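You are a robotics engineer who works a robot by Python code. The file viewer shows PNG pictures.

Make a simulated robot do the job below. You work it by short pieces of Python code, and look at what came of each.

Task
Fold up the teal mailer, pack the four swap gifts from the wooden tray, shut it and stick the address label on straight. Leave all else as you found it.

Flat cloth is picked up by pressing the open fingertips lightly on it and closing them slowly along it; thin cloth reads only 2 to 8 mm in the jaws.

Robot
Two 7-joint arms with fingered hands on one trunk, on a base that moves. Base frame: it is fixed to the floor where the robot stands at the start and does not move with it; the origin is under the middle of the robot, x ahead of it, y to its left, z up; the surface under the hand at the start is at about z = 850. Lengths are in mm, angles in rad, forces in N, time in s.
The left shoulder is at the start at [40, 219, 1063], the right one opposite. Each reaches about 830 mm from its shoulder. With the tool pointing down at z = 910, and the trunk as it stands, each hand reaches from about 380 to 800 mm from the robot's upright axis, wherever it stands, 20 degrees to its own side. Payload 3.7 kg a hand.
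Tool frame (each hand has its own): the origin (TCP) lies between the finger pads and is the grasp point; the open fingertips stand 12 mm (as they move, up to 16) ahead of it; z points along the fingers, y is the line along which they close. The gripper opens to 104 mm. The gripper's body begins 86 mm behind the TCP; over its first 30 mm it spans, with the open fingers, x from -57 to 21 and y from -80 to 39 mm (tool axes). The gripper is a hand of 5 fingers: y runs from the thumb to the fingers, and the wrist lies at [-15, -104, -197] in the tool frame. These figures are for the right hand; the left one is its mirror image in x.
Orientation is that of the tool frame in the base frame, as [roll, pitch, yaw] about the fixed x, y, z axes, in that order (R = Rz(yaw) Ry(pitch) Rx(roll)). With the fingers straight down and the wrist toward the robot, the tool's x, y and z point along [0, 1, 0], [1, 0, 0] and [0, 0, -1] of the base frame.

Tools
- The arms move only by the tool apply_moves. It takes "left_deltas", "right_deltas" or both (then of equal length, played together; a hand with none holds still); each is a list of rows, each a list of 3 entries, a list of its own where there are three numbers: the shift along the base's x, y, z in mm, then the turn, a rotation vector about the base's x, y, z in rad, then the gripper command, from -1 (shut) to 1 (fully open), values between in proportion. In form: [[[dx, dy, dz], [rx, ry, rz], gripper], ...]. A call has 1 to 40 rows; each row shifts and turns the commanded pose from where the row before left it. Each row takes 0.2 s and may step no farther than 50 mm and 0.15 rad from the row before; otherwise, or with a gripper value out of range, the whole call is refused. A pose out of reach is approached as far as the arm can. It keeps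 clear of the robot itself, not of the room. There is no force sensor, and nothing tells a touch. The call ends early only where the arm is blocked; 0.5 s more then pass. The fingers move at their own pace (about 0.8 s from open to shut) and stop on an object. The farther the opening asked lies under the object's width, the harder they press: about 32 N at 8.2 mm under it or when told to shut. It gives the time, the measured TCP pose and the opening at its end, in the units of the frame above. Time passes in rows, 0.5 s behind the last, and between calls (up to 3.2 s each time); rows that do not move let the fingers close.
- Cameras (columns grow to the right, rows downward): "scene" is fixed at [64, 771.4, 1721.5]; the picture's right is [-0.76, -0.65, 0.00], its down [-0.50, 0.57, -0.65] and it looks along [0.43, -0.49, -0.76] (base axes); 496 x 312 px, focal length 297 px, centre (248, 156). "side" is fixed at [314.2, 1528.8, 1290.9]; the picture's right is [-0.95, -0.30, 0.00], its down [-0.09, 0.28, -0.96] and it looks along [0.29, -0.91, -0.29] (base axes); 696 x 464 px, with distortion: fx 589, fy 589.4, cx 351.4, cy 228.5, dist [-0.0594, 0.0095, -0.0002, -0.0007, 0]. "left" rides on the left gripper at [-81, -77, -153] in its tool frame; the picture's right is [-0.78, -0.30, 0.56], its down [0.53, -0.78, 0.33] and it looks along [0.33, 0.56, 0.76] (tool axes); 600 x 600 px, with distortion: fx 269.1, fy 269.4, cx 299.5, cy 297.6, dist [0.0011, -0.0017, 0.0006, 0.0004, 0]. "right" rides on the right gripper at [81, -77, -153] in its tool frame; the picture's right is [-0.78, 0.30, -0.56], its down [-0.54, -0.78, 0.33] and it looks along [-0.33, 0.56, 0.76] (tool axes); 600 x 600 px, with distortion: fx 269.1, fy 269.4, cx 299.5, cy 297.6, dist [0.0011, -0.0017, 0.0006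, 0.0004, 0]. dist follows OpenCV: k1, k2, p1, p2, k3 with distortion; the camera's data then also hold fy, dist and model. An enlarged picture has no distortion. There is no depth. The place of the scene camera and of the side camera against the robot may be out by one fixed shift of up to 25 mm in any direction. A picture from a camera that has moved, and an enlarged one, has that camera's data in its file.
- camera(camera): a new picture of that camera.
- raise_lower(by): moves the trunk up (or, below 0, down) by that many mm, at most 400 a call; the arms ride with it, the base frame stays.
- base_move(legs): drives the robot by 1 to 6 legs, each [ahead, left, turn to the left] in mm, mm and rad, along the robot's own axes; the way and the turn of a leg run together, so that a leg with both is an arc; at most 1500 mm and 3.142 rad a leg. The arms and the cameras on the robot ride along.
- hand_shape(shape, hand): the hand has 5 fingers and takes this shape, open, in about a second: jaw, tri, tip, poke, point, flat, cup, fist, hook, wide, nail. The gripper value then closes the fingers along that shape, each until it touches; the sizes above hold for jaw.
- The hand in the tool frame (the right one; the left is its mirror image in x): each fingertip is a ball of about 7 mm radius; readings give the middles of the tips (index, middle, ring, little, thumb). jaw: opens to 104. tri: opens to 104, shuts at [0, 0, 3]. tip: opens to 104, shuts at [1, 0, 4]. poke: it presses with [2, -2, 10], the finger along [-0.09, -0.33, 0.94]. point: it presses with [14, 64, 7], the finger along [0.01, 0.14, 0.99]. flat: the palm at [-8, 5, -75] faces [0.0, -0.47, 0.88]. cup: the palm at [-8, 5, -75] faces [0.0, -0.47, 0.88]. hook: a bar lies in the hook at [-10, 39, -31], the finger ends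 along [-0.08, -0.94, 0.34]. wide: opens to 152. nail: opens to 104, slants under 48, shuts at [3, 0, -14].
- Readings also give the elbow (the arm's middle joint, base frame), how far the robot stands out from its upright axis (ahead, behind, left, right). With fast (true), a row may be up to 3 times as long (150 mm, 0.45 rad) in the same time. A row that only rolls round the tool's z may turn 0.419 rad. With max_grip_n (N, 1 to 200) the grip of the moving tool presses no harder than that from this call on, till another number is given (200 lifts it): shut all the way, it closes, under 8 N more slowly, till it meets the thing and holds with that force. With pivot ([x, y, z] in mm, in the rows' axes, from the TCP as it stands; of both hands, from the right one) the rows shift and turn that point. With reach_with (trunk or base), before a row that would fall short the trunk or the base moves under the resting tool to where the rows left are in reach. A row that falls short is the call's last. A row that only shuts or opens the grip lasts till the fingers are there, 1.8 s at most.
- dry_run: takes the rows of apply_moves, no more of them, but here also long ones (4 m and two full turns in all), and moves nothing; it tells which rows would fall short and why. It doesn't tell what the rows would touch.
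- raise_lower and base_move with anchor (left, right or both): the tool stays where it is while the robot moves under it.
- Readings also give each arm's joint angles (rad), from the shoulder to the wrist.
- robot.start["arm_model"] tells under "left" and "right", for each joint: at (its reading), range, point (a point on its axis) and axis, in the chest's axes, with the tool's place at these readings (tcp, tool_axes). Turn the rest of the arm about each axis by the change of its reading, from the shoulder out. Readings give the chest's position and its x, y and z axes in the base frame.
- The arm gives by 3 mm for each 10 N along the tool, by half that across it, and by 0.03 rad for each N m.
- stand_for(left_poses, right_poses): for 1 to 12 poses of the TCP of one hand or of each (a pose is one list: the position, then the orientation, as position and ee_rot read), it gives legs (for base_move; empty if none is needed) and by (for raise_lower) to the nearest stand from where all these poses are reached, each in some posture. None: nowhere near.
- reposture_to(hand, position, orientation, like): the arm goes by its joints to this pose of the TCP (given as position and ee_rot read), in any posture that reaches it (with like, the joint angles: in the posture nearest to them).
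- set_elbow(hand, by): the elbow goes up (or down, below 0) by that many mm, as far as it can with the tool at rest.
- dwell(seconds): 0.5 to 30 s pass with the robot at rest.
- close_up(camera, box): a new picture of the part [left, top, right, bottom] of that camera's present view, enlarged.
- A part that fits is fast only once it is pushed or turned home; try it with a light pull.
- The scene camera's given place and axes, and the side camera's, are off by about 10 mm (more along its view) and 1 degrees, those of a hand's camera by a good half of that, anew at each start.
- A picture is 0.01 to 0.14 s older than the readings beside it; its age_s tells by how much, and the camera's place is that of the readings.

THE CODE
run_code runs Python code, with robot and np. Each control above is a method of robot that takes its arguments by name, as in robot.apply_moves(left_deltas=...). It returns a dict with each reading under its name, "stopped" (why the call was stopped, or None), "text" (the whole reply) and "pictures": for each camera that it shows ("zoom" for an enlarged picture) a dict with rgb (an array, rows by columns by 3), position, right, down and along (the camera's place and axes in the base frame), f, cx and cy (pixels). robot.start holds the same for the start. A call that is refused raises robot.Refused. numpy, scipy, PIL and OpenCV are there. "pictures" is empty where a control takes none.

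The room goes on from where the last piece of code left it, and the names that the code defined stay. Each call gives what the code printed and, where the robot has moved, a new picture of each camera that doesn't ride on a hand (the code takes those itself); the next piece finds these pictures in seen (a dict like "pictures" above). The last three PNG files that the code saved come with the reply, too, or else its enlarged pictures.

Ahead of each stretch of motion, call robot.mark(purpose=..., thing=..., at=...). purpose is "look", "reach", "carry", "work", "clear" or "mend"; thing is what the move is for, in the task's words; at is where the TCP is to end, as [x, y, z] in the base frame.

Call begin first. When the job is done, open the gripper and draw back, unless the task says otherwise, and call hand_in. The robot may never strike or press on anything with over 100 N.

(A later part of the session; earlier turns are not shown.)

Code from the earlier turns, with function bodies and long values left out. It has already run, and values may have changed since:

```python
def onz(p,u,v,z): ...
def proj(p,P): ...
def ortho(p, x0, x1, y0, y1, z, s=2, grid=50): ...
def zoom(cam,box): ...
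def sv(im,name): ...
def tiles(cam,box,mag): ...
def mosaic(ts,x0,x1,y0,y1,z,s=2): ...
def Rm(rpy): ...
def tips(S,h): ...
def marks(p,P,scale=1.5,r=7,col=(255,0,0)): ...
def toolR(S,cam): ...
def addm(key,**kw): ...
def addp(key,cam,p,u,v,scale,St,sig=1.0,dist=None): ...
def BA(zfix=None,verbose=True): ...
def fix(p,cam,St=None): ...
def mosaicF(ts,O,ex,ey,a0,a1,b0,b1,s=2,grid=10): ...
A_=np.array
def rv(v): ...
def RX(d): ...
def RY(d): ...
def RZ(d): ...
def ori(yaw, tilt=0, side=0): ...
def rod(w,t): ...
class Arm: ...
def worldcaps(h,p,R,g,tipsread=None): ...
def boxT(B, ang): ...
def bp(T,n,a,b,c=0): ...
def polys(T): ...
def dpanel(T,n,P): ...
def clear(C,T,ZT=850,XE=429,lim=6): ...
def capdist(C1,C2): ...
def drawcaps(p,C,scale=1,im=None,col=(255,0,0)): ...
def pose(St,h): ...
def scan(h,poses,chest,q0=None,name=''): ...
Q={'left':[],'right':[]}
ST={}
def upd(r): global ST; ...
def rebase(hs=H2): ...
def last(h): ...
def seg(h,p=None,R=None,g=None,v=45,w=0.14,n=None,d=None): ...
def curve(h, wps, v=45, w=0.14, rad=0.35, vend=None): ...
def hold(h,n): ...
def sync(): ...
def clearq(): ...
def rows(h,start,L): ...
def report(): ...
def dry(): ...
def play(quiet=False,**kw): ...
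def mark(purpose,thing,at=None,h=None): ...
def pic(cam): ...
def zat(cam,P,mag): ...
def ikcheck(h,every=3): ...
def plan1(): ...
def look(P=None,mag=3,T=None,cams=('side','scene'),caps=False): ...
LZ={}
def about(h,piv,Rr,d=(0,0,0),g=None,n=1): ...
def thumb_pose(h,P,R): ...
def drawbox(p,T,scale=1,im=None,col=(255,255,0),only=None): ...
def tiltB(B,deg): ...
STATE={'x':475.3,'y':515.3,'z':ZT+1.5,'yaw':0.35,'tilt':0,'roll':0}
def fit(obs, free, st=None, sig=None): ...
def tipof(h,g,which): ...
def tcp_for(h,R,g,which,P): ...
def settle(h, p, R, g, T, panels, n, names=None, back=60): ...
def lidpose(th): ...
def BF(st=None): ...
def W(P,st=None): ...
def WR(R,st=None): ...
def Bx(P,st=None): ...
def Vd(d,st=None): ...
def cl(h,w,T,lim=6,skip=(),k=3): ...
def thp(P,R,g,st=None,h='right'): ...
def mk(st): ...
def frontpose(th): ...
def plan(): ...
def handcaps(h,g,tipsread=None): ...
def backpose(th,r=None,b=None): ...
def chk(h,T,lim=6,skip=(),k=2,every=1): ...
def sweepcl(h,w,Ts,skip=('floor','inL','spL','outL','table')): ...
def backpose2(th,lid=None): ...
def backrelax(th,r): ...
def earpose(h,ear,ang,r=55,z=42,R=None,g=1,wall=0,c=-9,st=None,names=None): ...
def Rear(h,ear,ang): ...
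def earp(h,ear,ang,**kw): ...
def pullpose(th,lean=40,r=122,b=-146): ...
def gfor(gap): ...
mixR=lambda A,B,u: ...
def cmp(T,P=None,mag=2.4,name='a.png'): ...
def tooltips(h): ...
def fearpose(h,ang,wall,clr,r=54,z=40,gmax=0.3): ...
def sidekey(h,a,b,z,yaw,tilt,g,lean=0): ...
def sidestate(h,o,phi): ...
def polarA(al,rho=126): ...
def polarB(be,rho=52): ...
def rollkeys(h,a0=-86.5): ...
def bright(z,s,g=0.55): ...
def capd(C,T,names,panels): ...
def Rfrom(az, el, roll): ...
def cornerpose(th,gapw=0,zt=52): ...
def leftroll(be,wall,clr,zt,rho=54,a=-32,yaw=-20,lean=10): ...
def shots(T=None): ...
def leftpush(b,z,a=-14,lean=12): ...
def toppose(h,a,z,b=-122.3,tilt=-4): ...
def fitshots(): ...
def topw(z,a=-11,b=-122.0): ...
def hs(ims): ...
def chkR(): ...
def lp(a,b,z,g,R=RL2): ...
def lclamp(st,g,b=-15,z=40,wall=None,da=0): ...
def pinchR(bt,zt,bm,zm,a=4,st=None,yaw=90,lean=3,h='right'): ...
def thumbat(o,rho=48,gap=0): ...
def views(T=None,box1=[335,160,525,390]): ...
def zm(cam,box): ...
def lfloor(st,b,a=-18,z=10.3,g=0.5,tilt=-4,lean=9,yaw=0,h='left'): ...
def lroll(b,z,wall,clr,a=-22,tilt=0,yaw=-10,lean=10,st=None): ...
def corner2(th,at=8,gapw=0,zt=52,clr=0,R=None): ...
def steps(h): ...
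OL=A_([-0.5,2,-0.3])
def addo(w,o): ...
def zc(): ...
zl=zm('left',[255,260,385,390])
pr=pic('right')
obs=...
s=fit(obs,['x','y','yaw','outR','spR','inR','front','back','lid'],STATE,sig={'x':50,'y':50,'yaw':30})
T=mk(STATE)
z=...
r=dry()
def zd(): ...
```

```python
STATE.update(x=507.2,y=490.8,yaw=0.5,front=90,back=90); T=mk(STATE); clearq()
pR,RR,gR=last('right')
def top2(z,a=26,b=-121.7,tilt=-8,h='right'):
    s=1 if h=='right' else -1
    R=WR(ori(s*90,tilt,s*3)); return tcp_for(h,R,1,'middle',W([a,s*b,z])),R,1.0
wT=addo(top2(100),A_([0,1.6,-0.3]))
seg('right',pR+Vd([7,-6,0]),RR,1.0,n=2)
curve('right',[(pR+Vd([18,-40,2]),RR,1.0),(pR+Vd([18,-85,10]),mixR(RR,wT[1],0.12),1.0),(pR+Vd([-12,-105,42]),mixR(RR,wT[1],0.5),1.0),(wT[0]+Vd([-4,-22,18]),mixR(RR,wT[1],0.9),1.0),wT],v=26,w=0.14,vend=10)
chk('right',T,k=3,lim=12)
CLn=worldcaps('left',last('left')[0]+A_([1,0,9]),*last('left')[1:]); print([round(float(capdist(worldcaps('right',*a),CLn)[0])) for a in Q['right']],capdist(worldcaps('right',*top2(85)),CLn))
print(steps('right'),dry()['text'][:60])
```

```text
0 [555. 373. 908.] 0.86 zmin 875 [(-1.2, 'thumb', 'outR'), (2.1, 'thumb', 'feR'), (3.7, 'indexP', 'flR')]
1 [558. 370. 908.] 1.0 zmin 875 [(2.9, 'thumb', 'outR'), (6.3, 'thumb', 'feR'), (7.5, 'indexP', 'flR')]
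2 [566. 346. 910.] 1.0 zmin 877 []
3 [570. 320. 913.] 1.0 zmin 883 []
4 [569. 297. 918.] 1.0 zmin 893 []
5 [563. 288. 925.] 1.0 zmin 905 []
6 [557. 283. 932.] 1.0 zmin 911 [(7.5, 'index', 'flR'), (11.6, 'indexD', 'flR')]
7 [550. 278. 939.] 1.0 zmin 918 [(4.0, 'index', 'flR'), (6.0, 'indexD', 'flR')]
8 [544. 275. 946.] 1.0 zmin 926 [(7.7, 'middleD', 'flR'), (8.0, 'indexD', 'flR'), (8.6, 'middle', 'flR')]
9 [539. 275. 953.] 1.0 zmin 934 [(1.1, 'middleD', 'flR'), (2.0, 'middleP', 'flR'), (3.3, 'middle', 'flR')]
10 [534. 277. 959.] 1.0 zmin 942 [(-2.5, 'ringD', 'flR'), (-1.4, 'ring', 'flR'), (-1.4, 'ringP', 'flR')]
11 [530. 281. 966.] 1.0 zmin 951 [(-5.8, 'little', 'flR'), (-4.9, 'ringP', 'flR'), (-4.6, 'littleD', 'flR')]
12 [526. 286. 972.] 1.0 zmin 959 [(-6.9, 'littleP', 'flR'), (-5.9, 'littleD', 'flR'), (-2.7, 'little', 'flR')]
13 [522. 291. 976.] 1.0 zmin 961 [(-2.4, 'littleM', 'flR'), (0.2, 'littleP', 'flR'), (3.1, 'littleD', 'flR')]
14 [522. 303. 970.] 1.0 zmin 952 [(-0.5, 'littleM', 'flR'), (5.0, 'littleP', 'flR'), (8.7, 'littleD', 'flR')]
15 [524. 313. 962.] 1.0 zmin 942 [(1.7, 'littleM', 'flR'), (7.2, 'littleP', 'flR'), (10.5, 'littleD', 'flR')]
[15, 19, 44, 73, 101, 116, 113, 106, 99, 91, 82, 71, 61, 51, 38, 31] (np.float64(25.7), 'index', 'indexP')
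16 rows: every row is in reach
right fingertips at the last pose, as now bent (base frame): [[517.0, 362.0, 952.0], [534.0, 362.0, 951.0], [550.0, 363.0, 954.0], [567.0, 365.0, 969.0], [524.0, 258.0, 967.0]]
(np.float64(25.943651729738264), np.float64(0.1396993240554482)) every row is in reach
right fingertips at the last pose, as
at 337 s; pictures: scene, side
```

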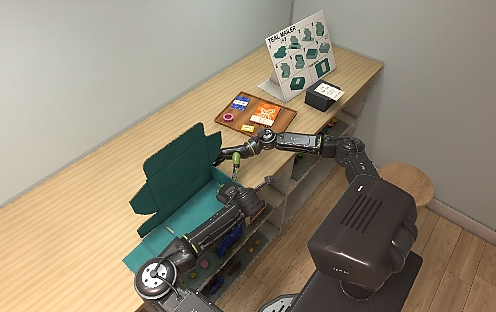

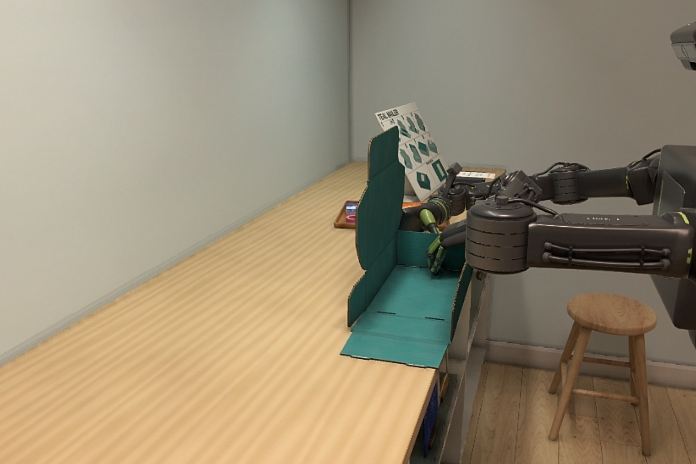

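```python
clearq()
wT=addo(top2(100,a=13),A_([0,1.6,-0.3]))
seg('right',pR+Vd([7,-6,0]),RR,1.0,n=2)
curve('right',[(pR+Vd([18,-40,2]),RR,1.0),(pR+Vd([16,-92,8]),mixR(RR,wT[1],0.1),1.0),(pR+Vd([-32,-116,36]),mixR(RR,wT[1],0.5),1.0),(wT[0]+Vd([-10,-24,16]),mixR(RR,wT[1],0.9),1.0),wT],v=26,w=0.14,vend=10)
print([cl('right',w,T,lim=14,k=1) for w in Q['right']])
print([round(float(capdist(worldcaps('right',*a),CLn)[0])) for a in Q['right']],capdist(worldcaps('right',*top2(85,a=13)),CLn))
r=dry(); assert 'every row' in r['text']
assert min([c[0][0] for c in [cl('right',w,T,lim=14,k=1) for w in Q['right'][2:]] if c]+[99])>4
mark('reach','top of the right side wall',h='right'); play()
zd()
```

```text
[[(-1.2, 'thumb', 'outR')], [(2.9, 'thumb', 'outR')], [], [], [], [], [], [], [], [], [], [(12.0, 'ringP', 'flR')], [(10.4, 'littleD', 'flR')], [(14.0, 'littleP', 'flR')], [], [], [(10.9, 'middle', 'spR')]]
[15, 19, 44, 70, 97, 117, 114, 104, 96, 89, 81, 70, 59, 49, 39, 26, 20] (np.float64(16.6), 'index', 'indexP')
17 rows: every row is in reach
right fingertips at the last pose, as now bent (base frame): [[504.0, 362.0, 952.0], [521.0, 362.0, 951.0], [537.0, 363.0, 954.0], [554.0, 365.0, 969.0], [511.0, 258.0, 967.0]]
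l at [450.3 393.3 865.5] off [ 0.6 -0.4 12.5] [-0.1 -1.7  0.5] w 68.3 q [ 1.56  0.14 -1.59  1.84  0.84 -1.39  1.65] elb [353.7, 752.7, 1055.6]
r at [510.9 312.3 963.8] off [-0.1 -0.6  1.9] [ 0.3  0.1 -0. ] w 97.5 q [ 1.67  0.73 -1.36  1.31 -1.12  1.58  2.26] elb [297.3, 92.2, 1091.0]
t 342.0 stopped None chest [1.6, 504.1, 1060.2]
[[ -18.4 -110.6   16.1]
 [ -15.1  -93.5   13.1]
 [ -11.9  -77.5   14.3]
 [  -9.1  -61.7   23.6]
 [ -99.6  -90.6   10.4]]
[[  -4.9 -120.6  104.6]
 [  13.  -120.6  101.8]
 [  30.2 -120.7  104.8]
 [  45.5 -122.2  122.6]
 [   2.  -238.5  121.1]]
at 343 s; pictures: scene, side, a.png, b.png
```

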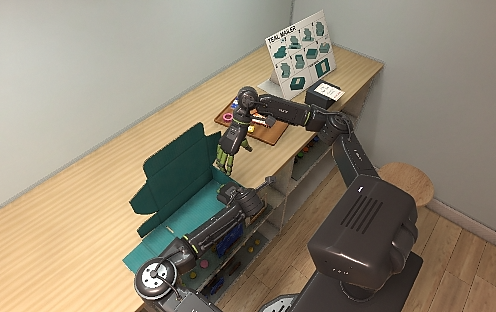

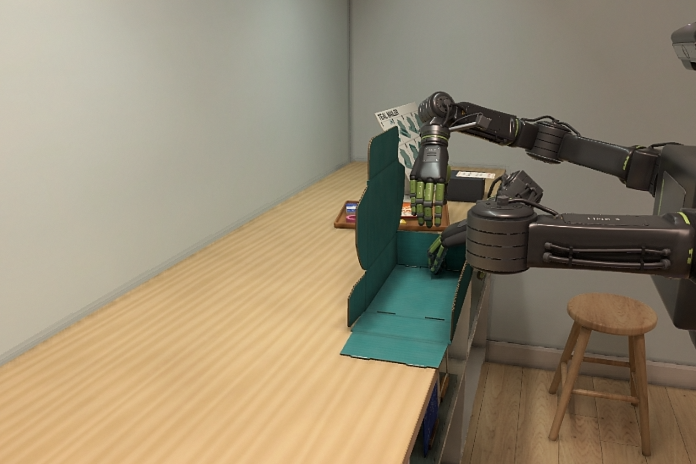

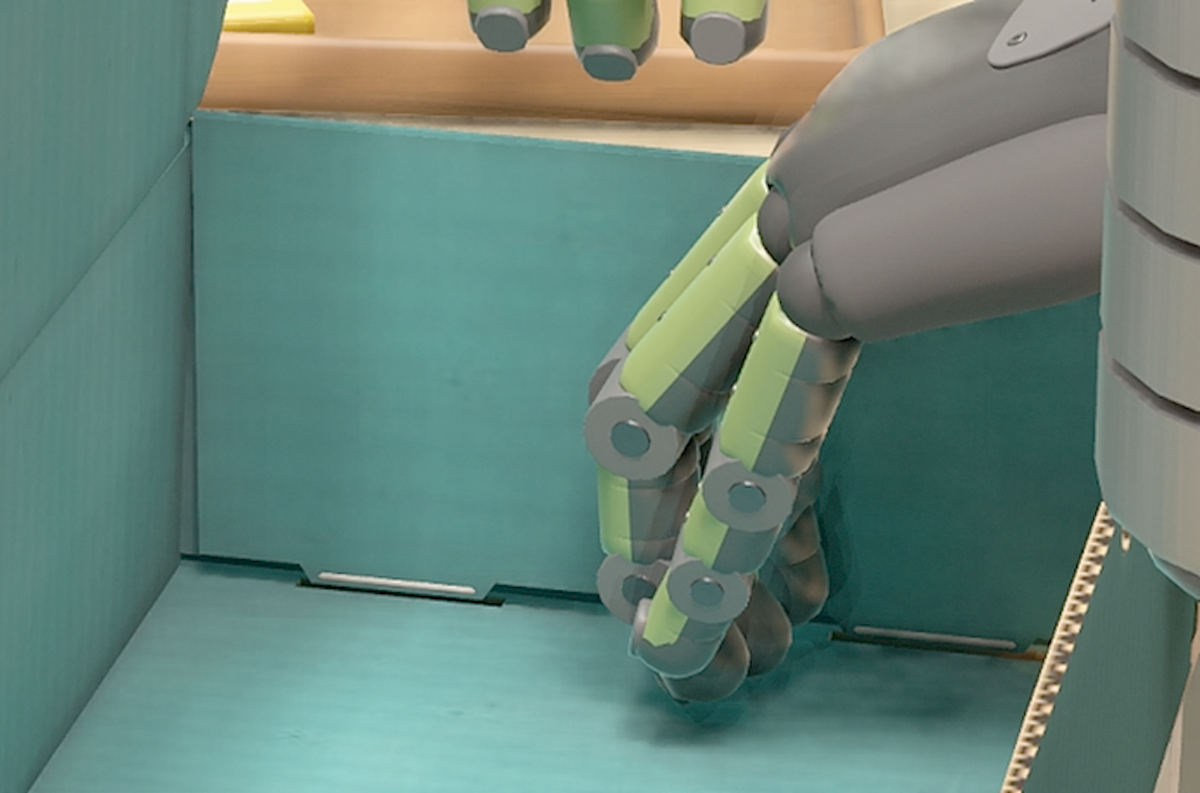

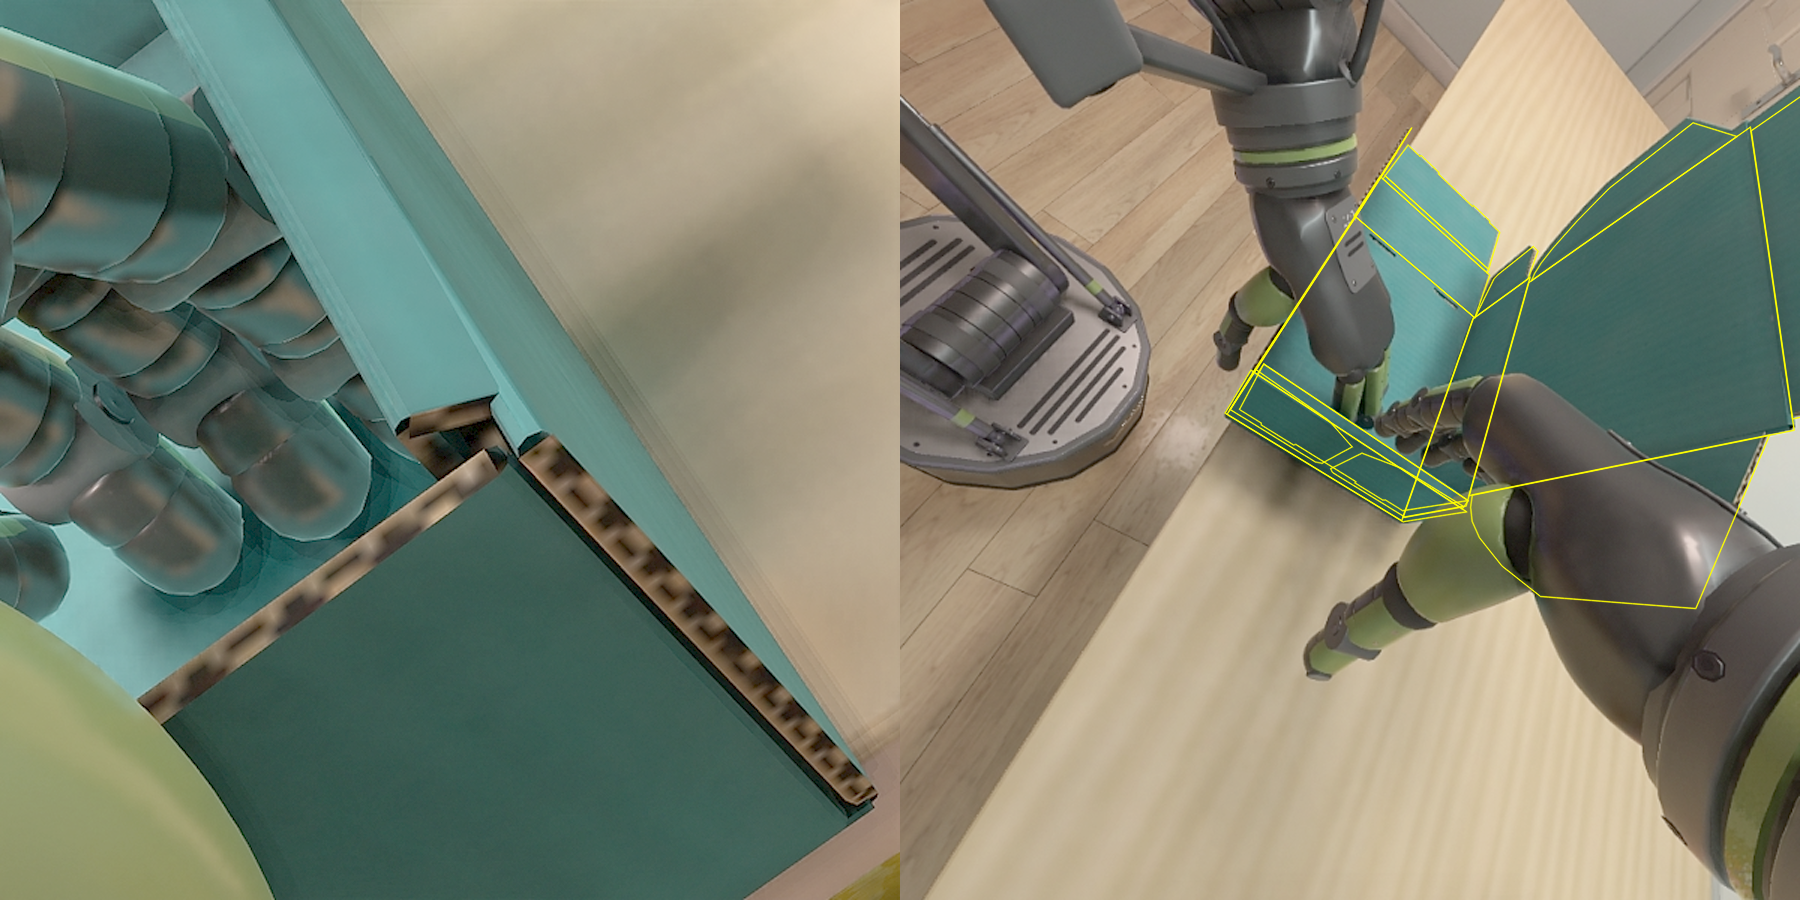

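```python
clearq()
O3=A_([0,0.4,-1.5])
for z in (94,89,84,80,76): seg('right',*addo(top2(z,a=13),O3),n=1)
hold('right',1)
mark('work','top of the right side wall: press the tabs into their slots',h='right'); play()
zd()
```

```text
l at [448.2 394.4 865. ] off [-1.5  0.7 12. ] [ 0.1 -1.9  0.4] w 68.3 q [ 1.55  0.14 -1.59  1.84  0.84 -1.39  1.65] elb [354.7, 753.3, 1055.6]
r at [509.8 309.4 946.4] off [-1.2 -2.3  9.7] [ 2.  -0.7 -0.3] w 95.5 q [ 1.63  0.76 -1.36  1.34 -1.13  1.53  2.24] elb [289.9, 83.0, 1081.0]
t 344.7 stopped None chest [-0.4, 504.2, 1059.9]
[[ -20.5 -109.5   15.6]
 [ -16.3  -93.4   12.4]
 [ -13.9  -76.4   13.9]
 [ -11.2  -60.6   23.3]
 [-101.7  -89.5    9.8]]
[[  -5.6 -123.2   88.9]
 [  12.3 -125.6   87.4]
 [  29.4 -123.4   89.5]
 [  44.8 -123.8  106.3]
 [   0.5 -241.5  101.9]]
at 346 s; pictures: scene, side, a.png, b.png
```

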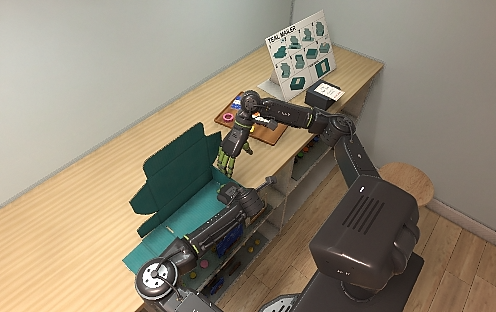

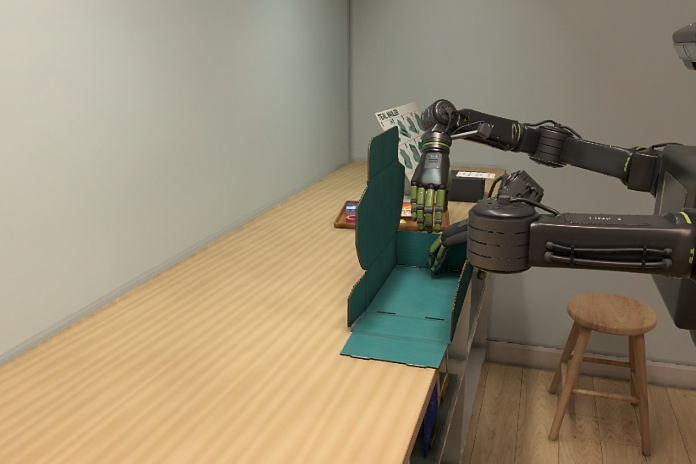

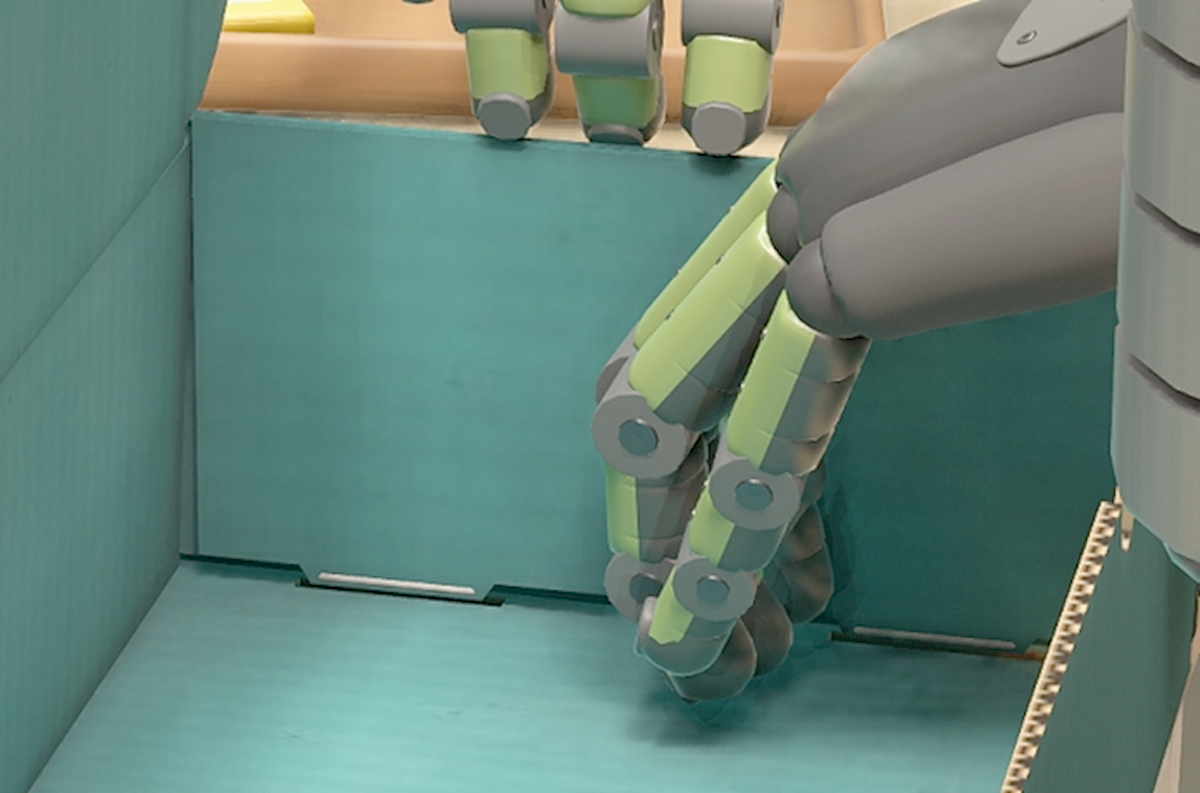

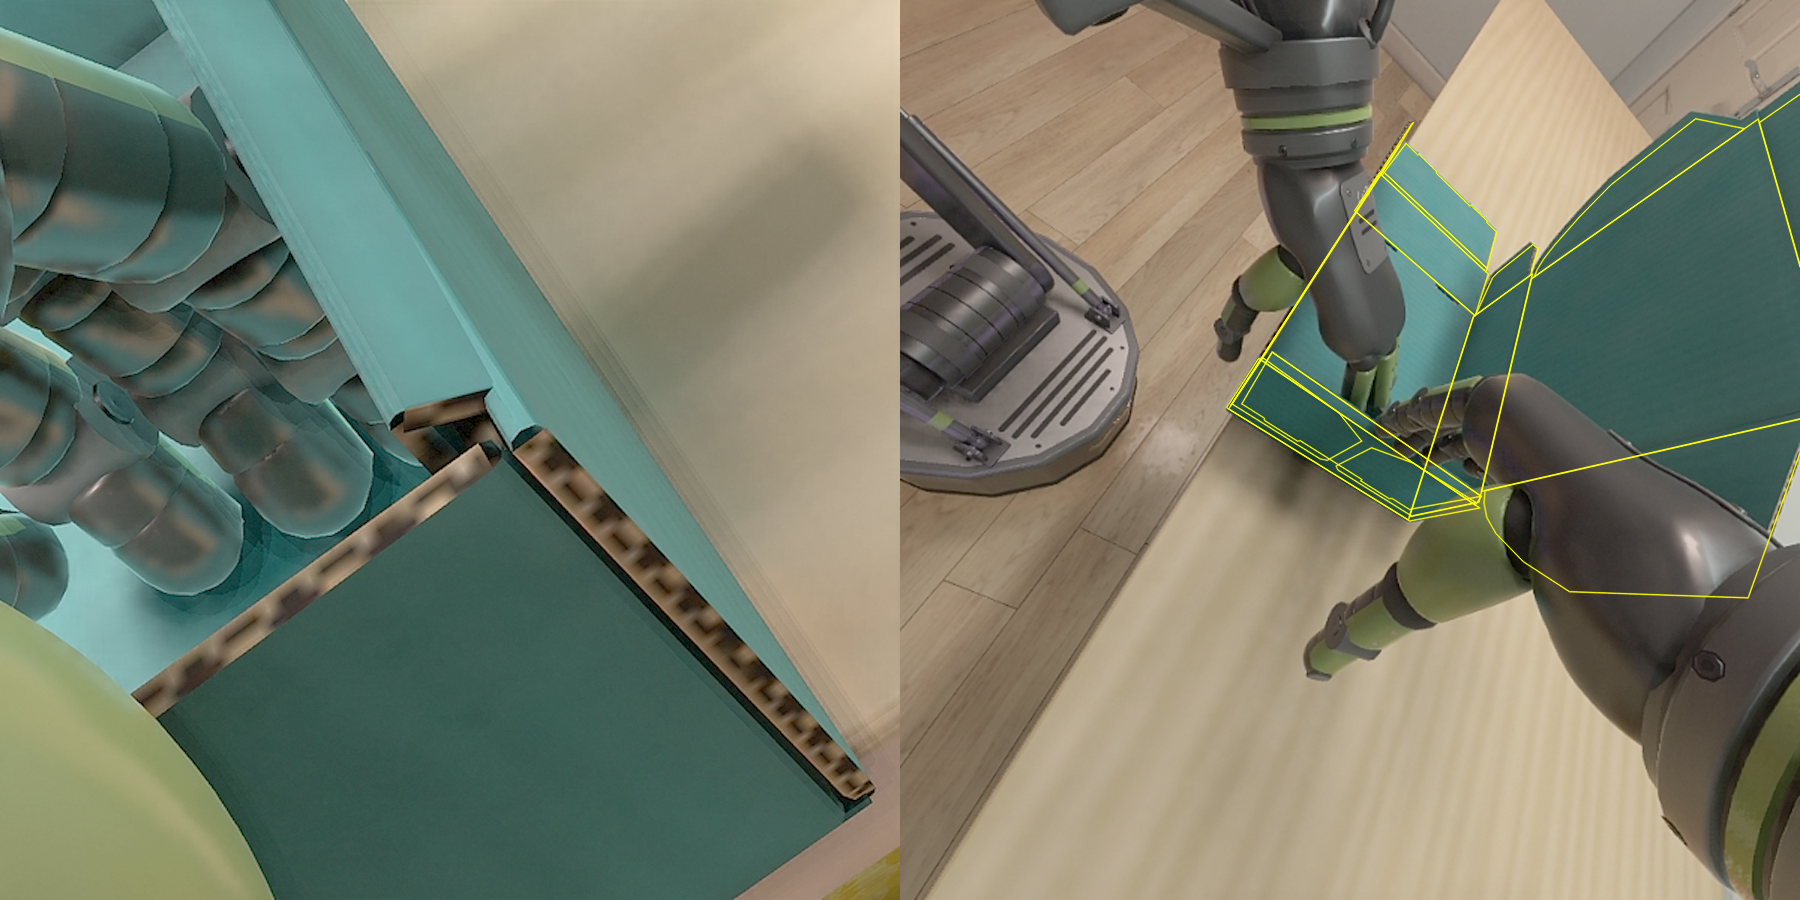

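```python
clearq()
seg('right',d=Vd([0,3.0,-12]),n=4); hold('right',1)
seg('left',d=A_([0.5,-0.5,4]),n=3); hold('left',2)
mark('work','top of the right side wall: press the tabs into their slots',h='right'); play()
zd()
```

```text
l at [449.7 392.7 866.1] off [-0.5 -0.5  9.1] [ 0.3 -1.3  0.7] w 69.2 q [ 1.55  0.14 -1.59  1.83  0.85 -1.39  1.64] elb [354.7, 753.3, 1055.6]
r at [510.1 311.4 943.8] off [-0.9 -3.3 19.1] [ 3.8 -1.5 -0.3] w 94.7 q [ 1.61  0.77 -1.35  1.35 -1.12  1.51  2.22] elb [287.3, 79.9, 1073.5]
t 347.2 stopped None chest [-1.7, 501.9, 1060.5]
[[ -18.9 -111.    16.3]
 [ -14.5  -94.4   13.2]
 [ -12.6  -77.9   14.6]
 [  -9.8  -62.1   24. ]
 [-100.3  -91.4   11.4]]
[[  -5.1 -121.    88. ]
 [  12.6 -125.6   87.7]
 [  29.9 -121.3   89.1]
 [  45.  -122.2  106.1]
 [   0.7 -239.6   97.4]]
at 348 s; pictures: scene, side, a.png, b.png
```

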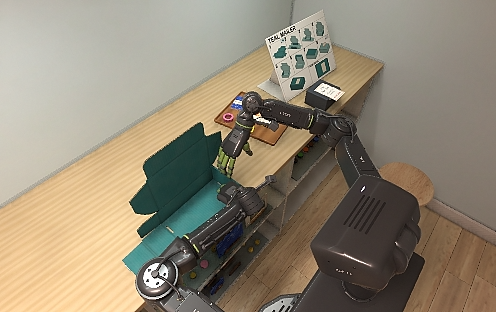

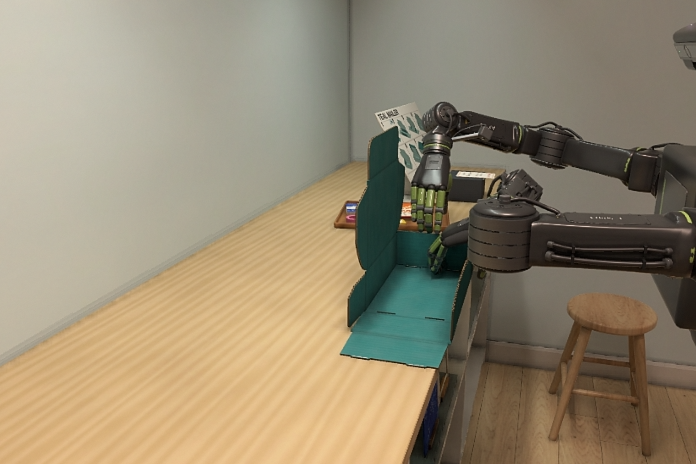

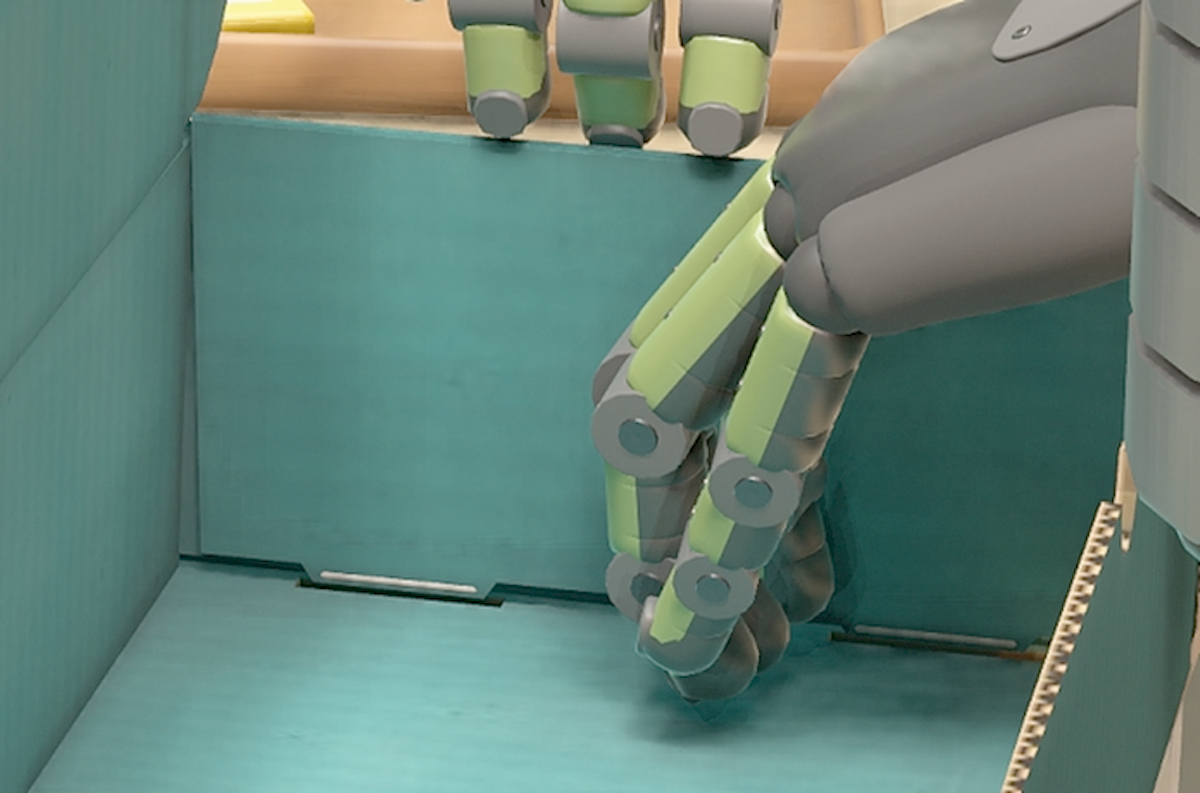

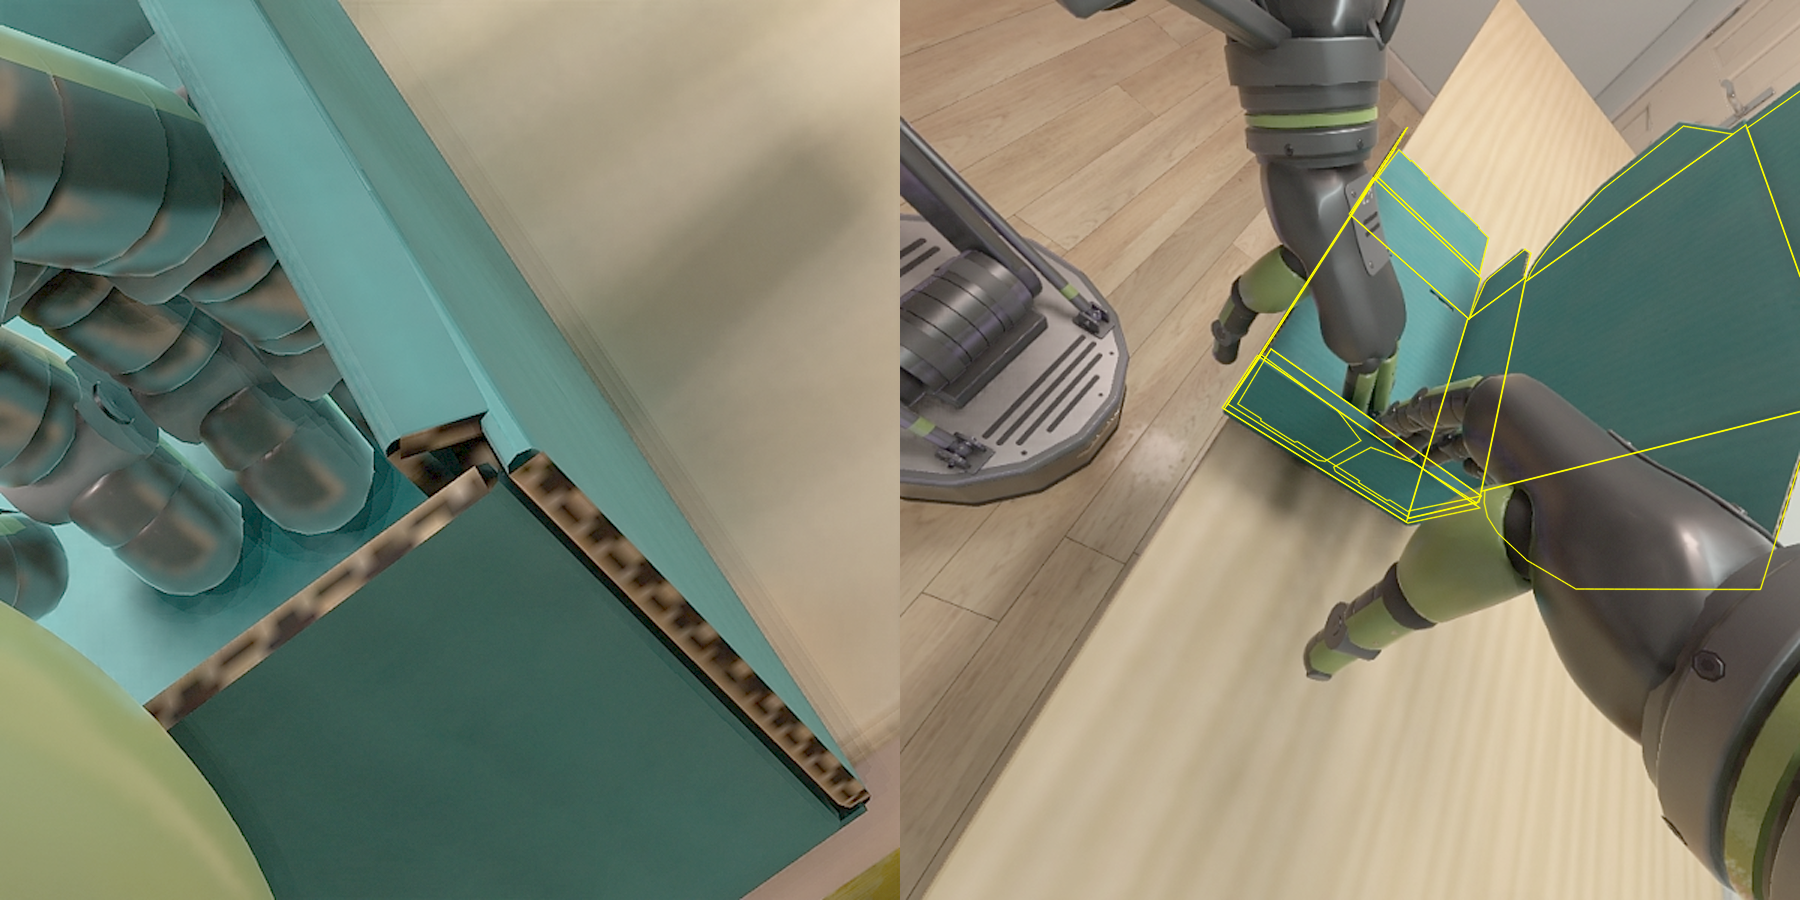

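```python
za=zm('side',[390,222,420,242]); zb=zat('scene',W([80,-122,76]),10)
zc_=zm('right',[360,305,410,355]); zd_=zm('left',[275,290,315,330]); ze=zm('right',[210,220,270,280])
sv(hs([bright(za,1.3,0.55),bright(zb,1.8,0.55)]),'a.png')
sv(hs([bright(zc_,1.05,0.45),bright(zd_,1.05,0.5),bright(ze,1.05,0.45)]),'b.png')
```

```text
at 350 s; pictures: a.png, b.png
```

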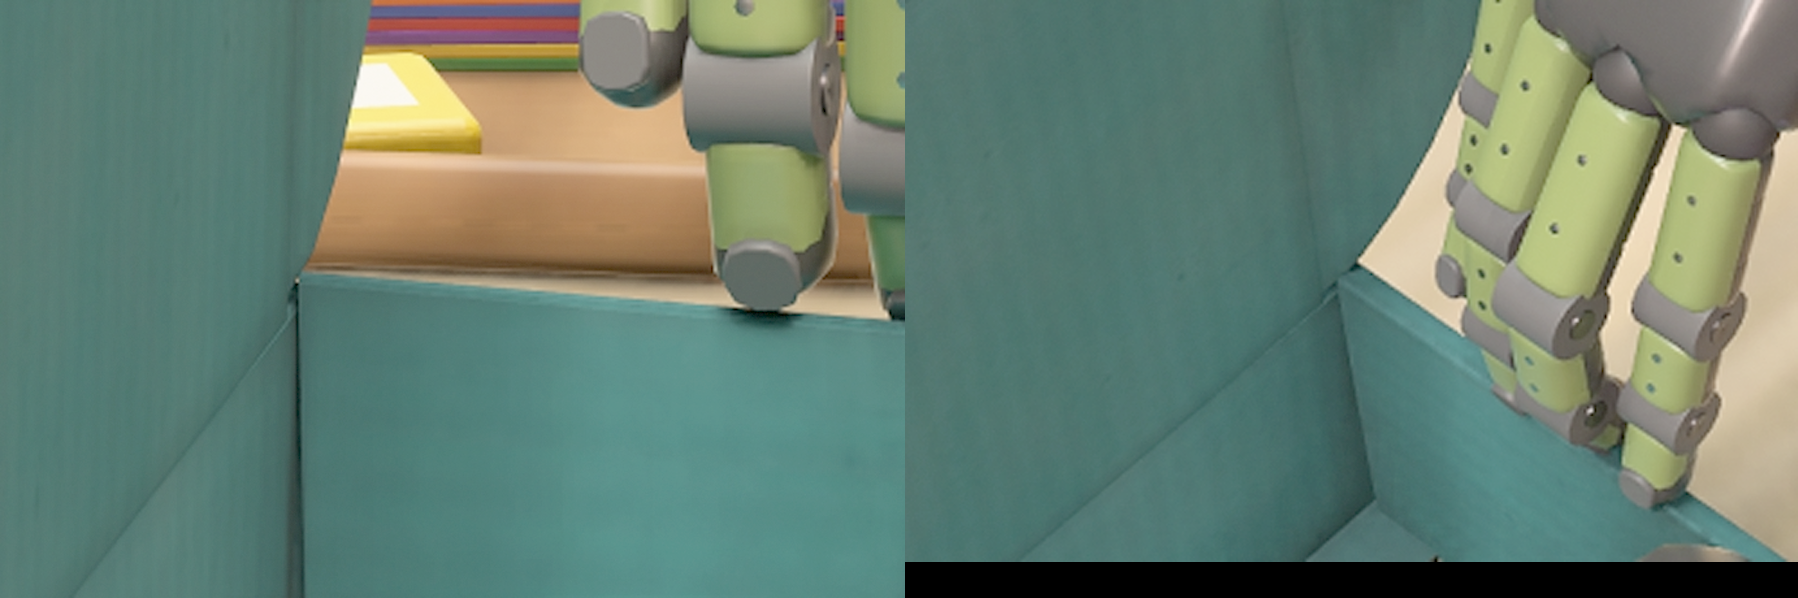

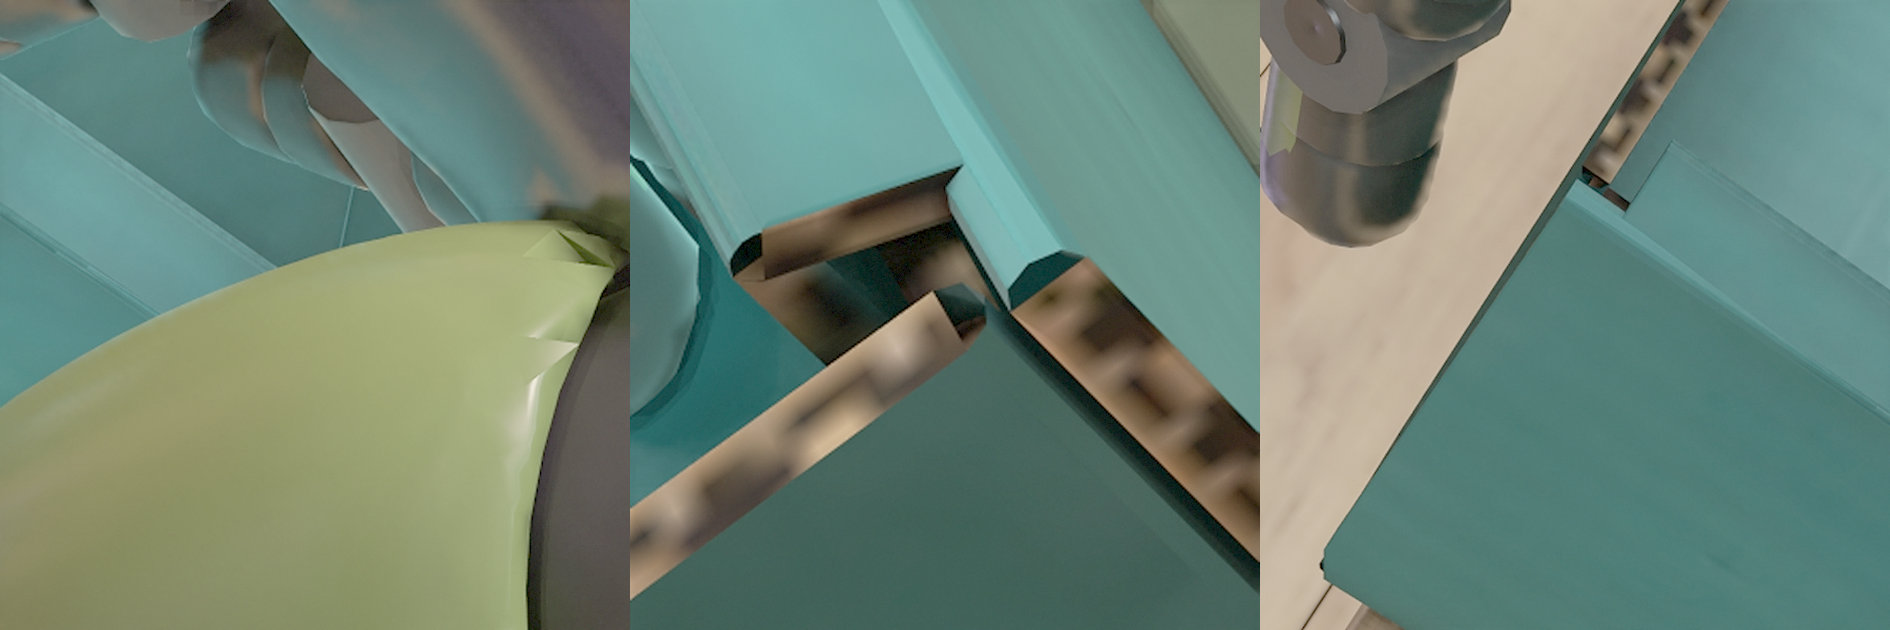

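```python
clearq()
seg('left',d=A_([0,0.5,17]),n=3); hold('left',1); seg('left',d=A_([0,-1.0,-12]),n=3); hold('left',1)
hold('right',4); seg('right',d=Vd([0,1.0,-3]),n=3); hold('right',1)
mark('work','inner wall on the right: press out and down into its slots',h='left'); play()
zd()
```

```text
l at [448.5 398.8 867.7] off [-1.7  6.1  5.7] [-0.3 -0.7  1.7] w 66.3 q [ 1.55  0.15 -1.57  1.84  0.85 -1.41  1.65] elb [357.3, 754.7, 1056.2]
r at [511.9 315.9 941.2] off [ 0.9  0.2 19.5] [ 4.1 -1.5 -0.6] w 95.4 q [ 1.6   0.77 -1.35  1.35 -1.12  1.49  2.22] elb [286.8, 82.0, 1069.0]
t 352.5 stopped None chest [0.7, 505.0, 1059.8]
[[ -21.2 -102.2   18. ]
 [ -16.9  -87.5   14.2]
 [ -14.1  -71.1   15.6]
 [ -11.5  -55.1   24.8]
 [-101.6  -86.    13.3]]
[[  -1.7 -116.    84.8]
 [  15.6 -112.    84. ]
 [  32.  -116.9   86.8]
 [  47.1 -117.9  103.8]
 [   2.3 -235.2   94.5]]
at 353 s; pictures: scene, side, a.png, b.png
```

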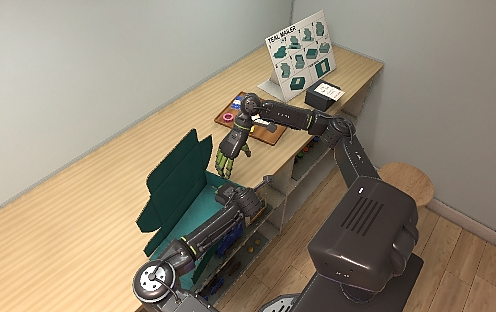

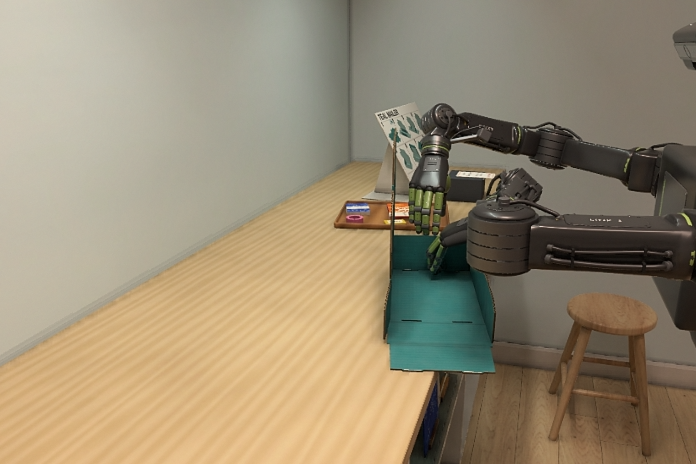

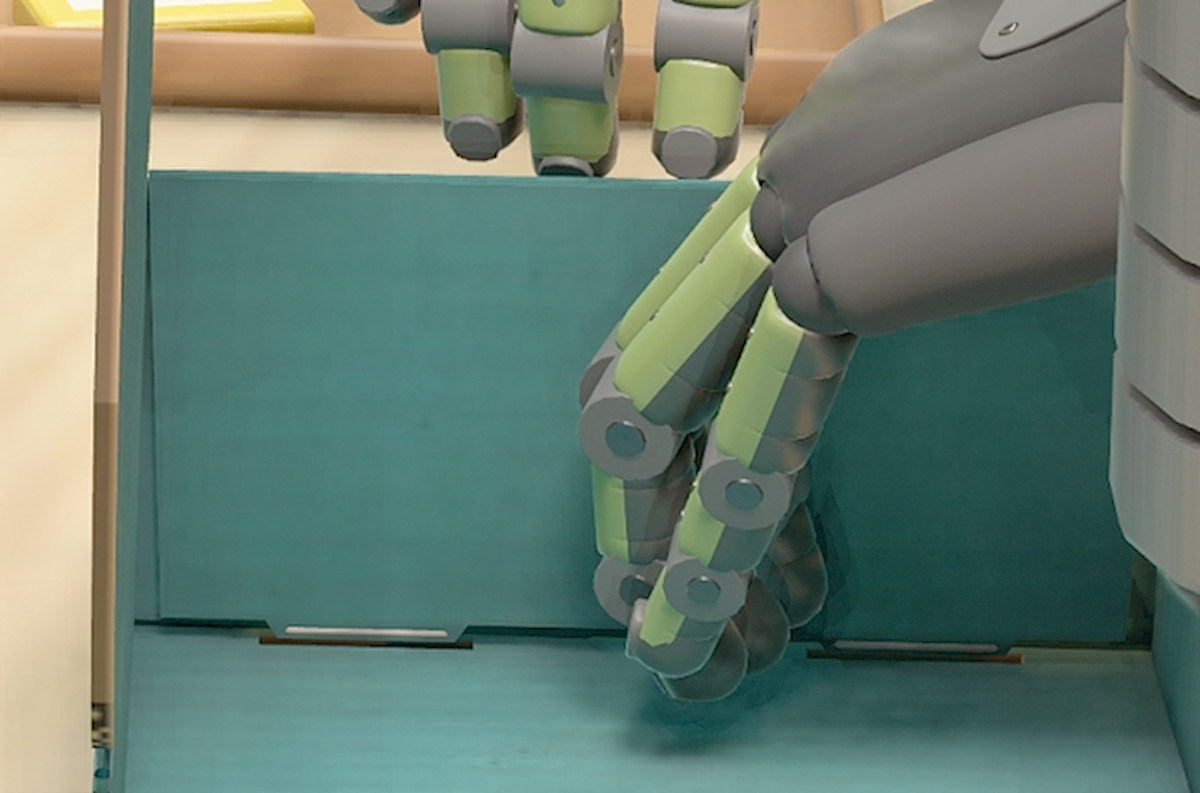

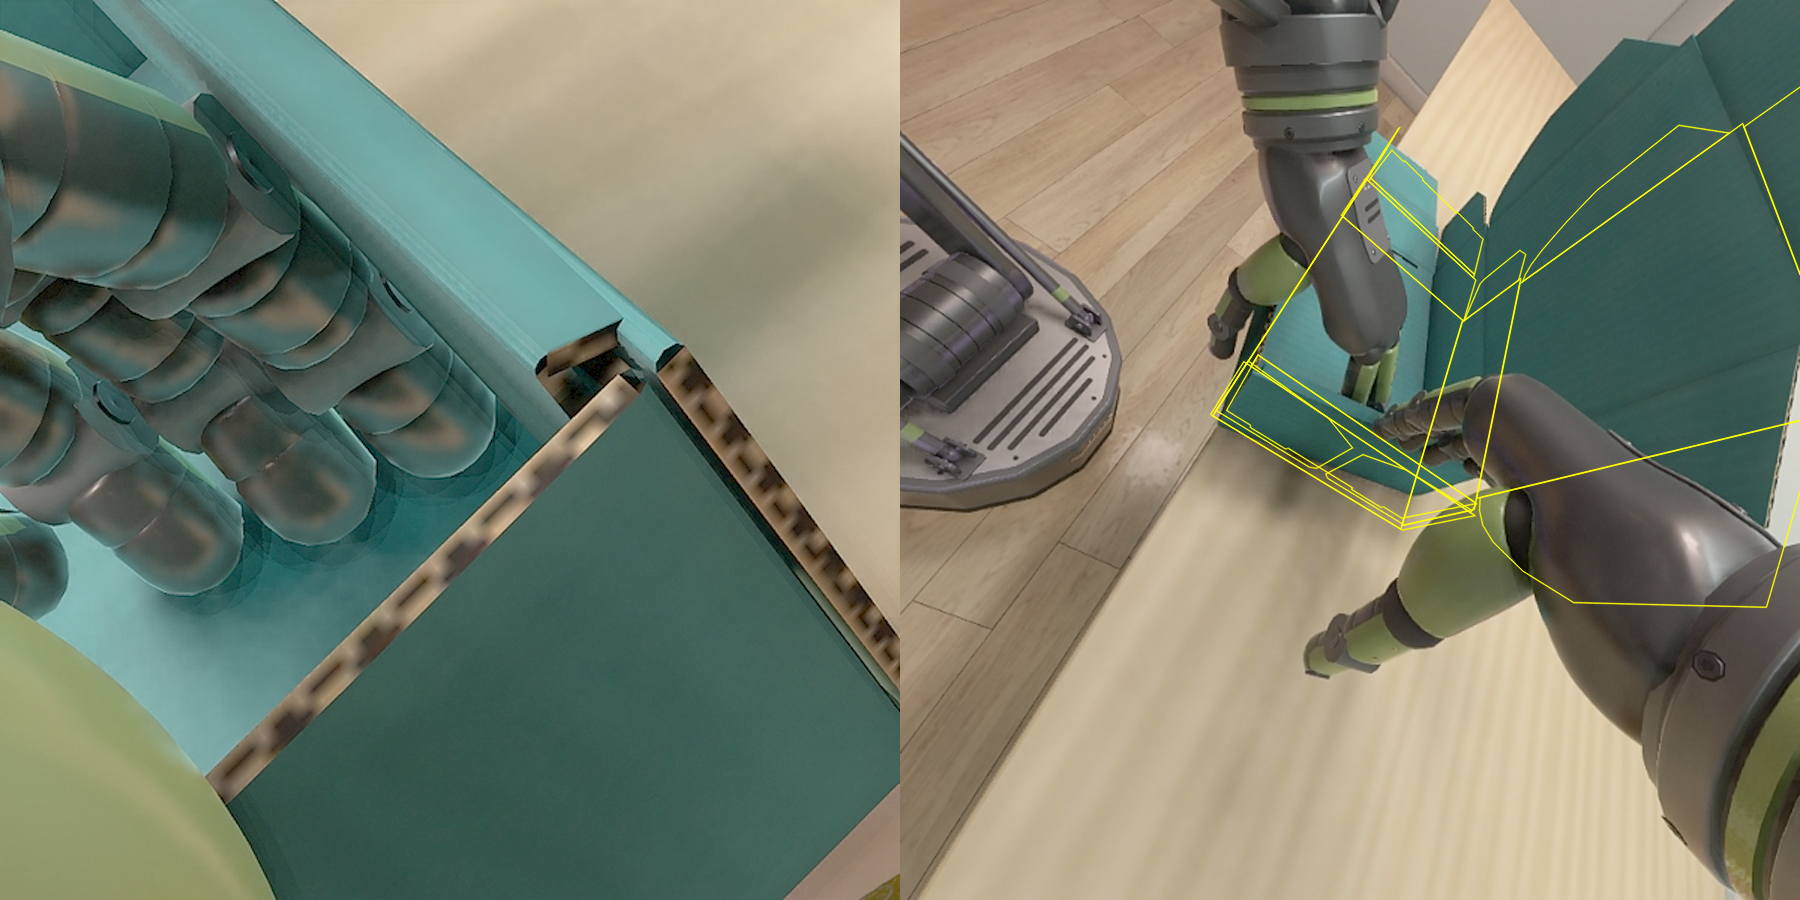

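```python
z=zm('side',[350,300,520,390]); LZ['z4']=(z,1.9); sv(bright(z,1.9,0.7),'a.png')
```

```text
at 355 s; pictures: a.png
```

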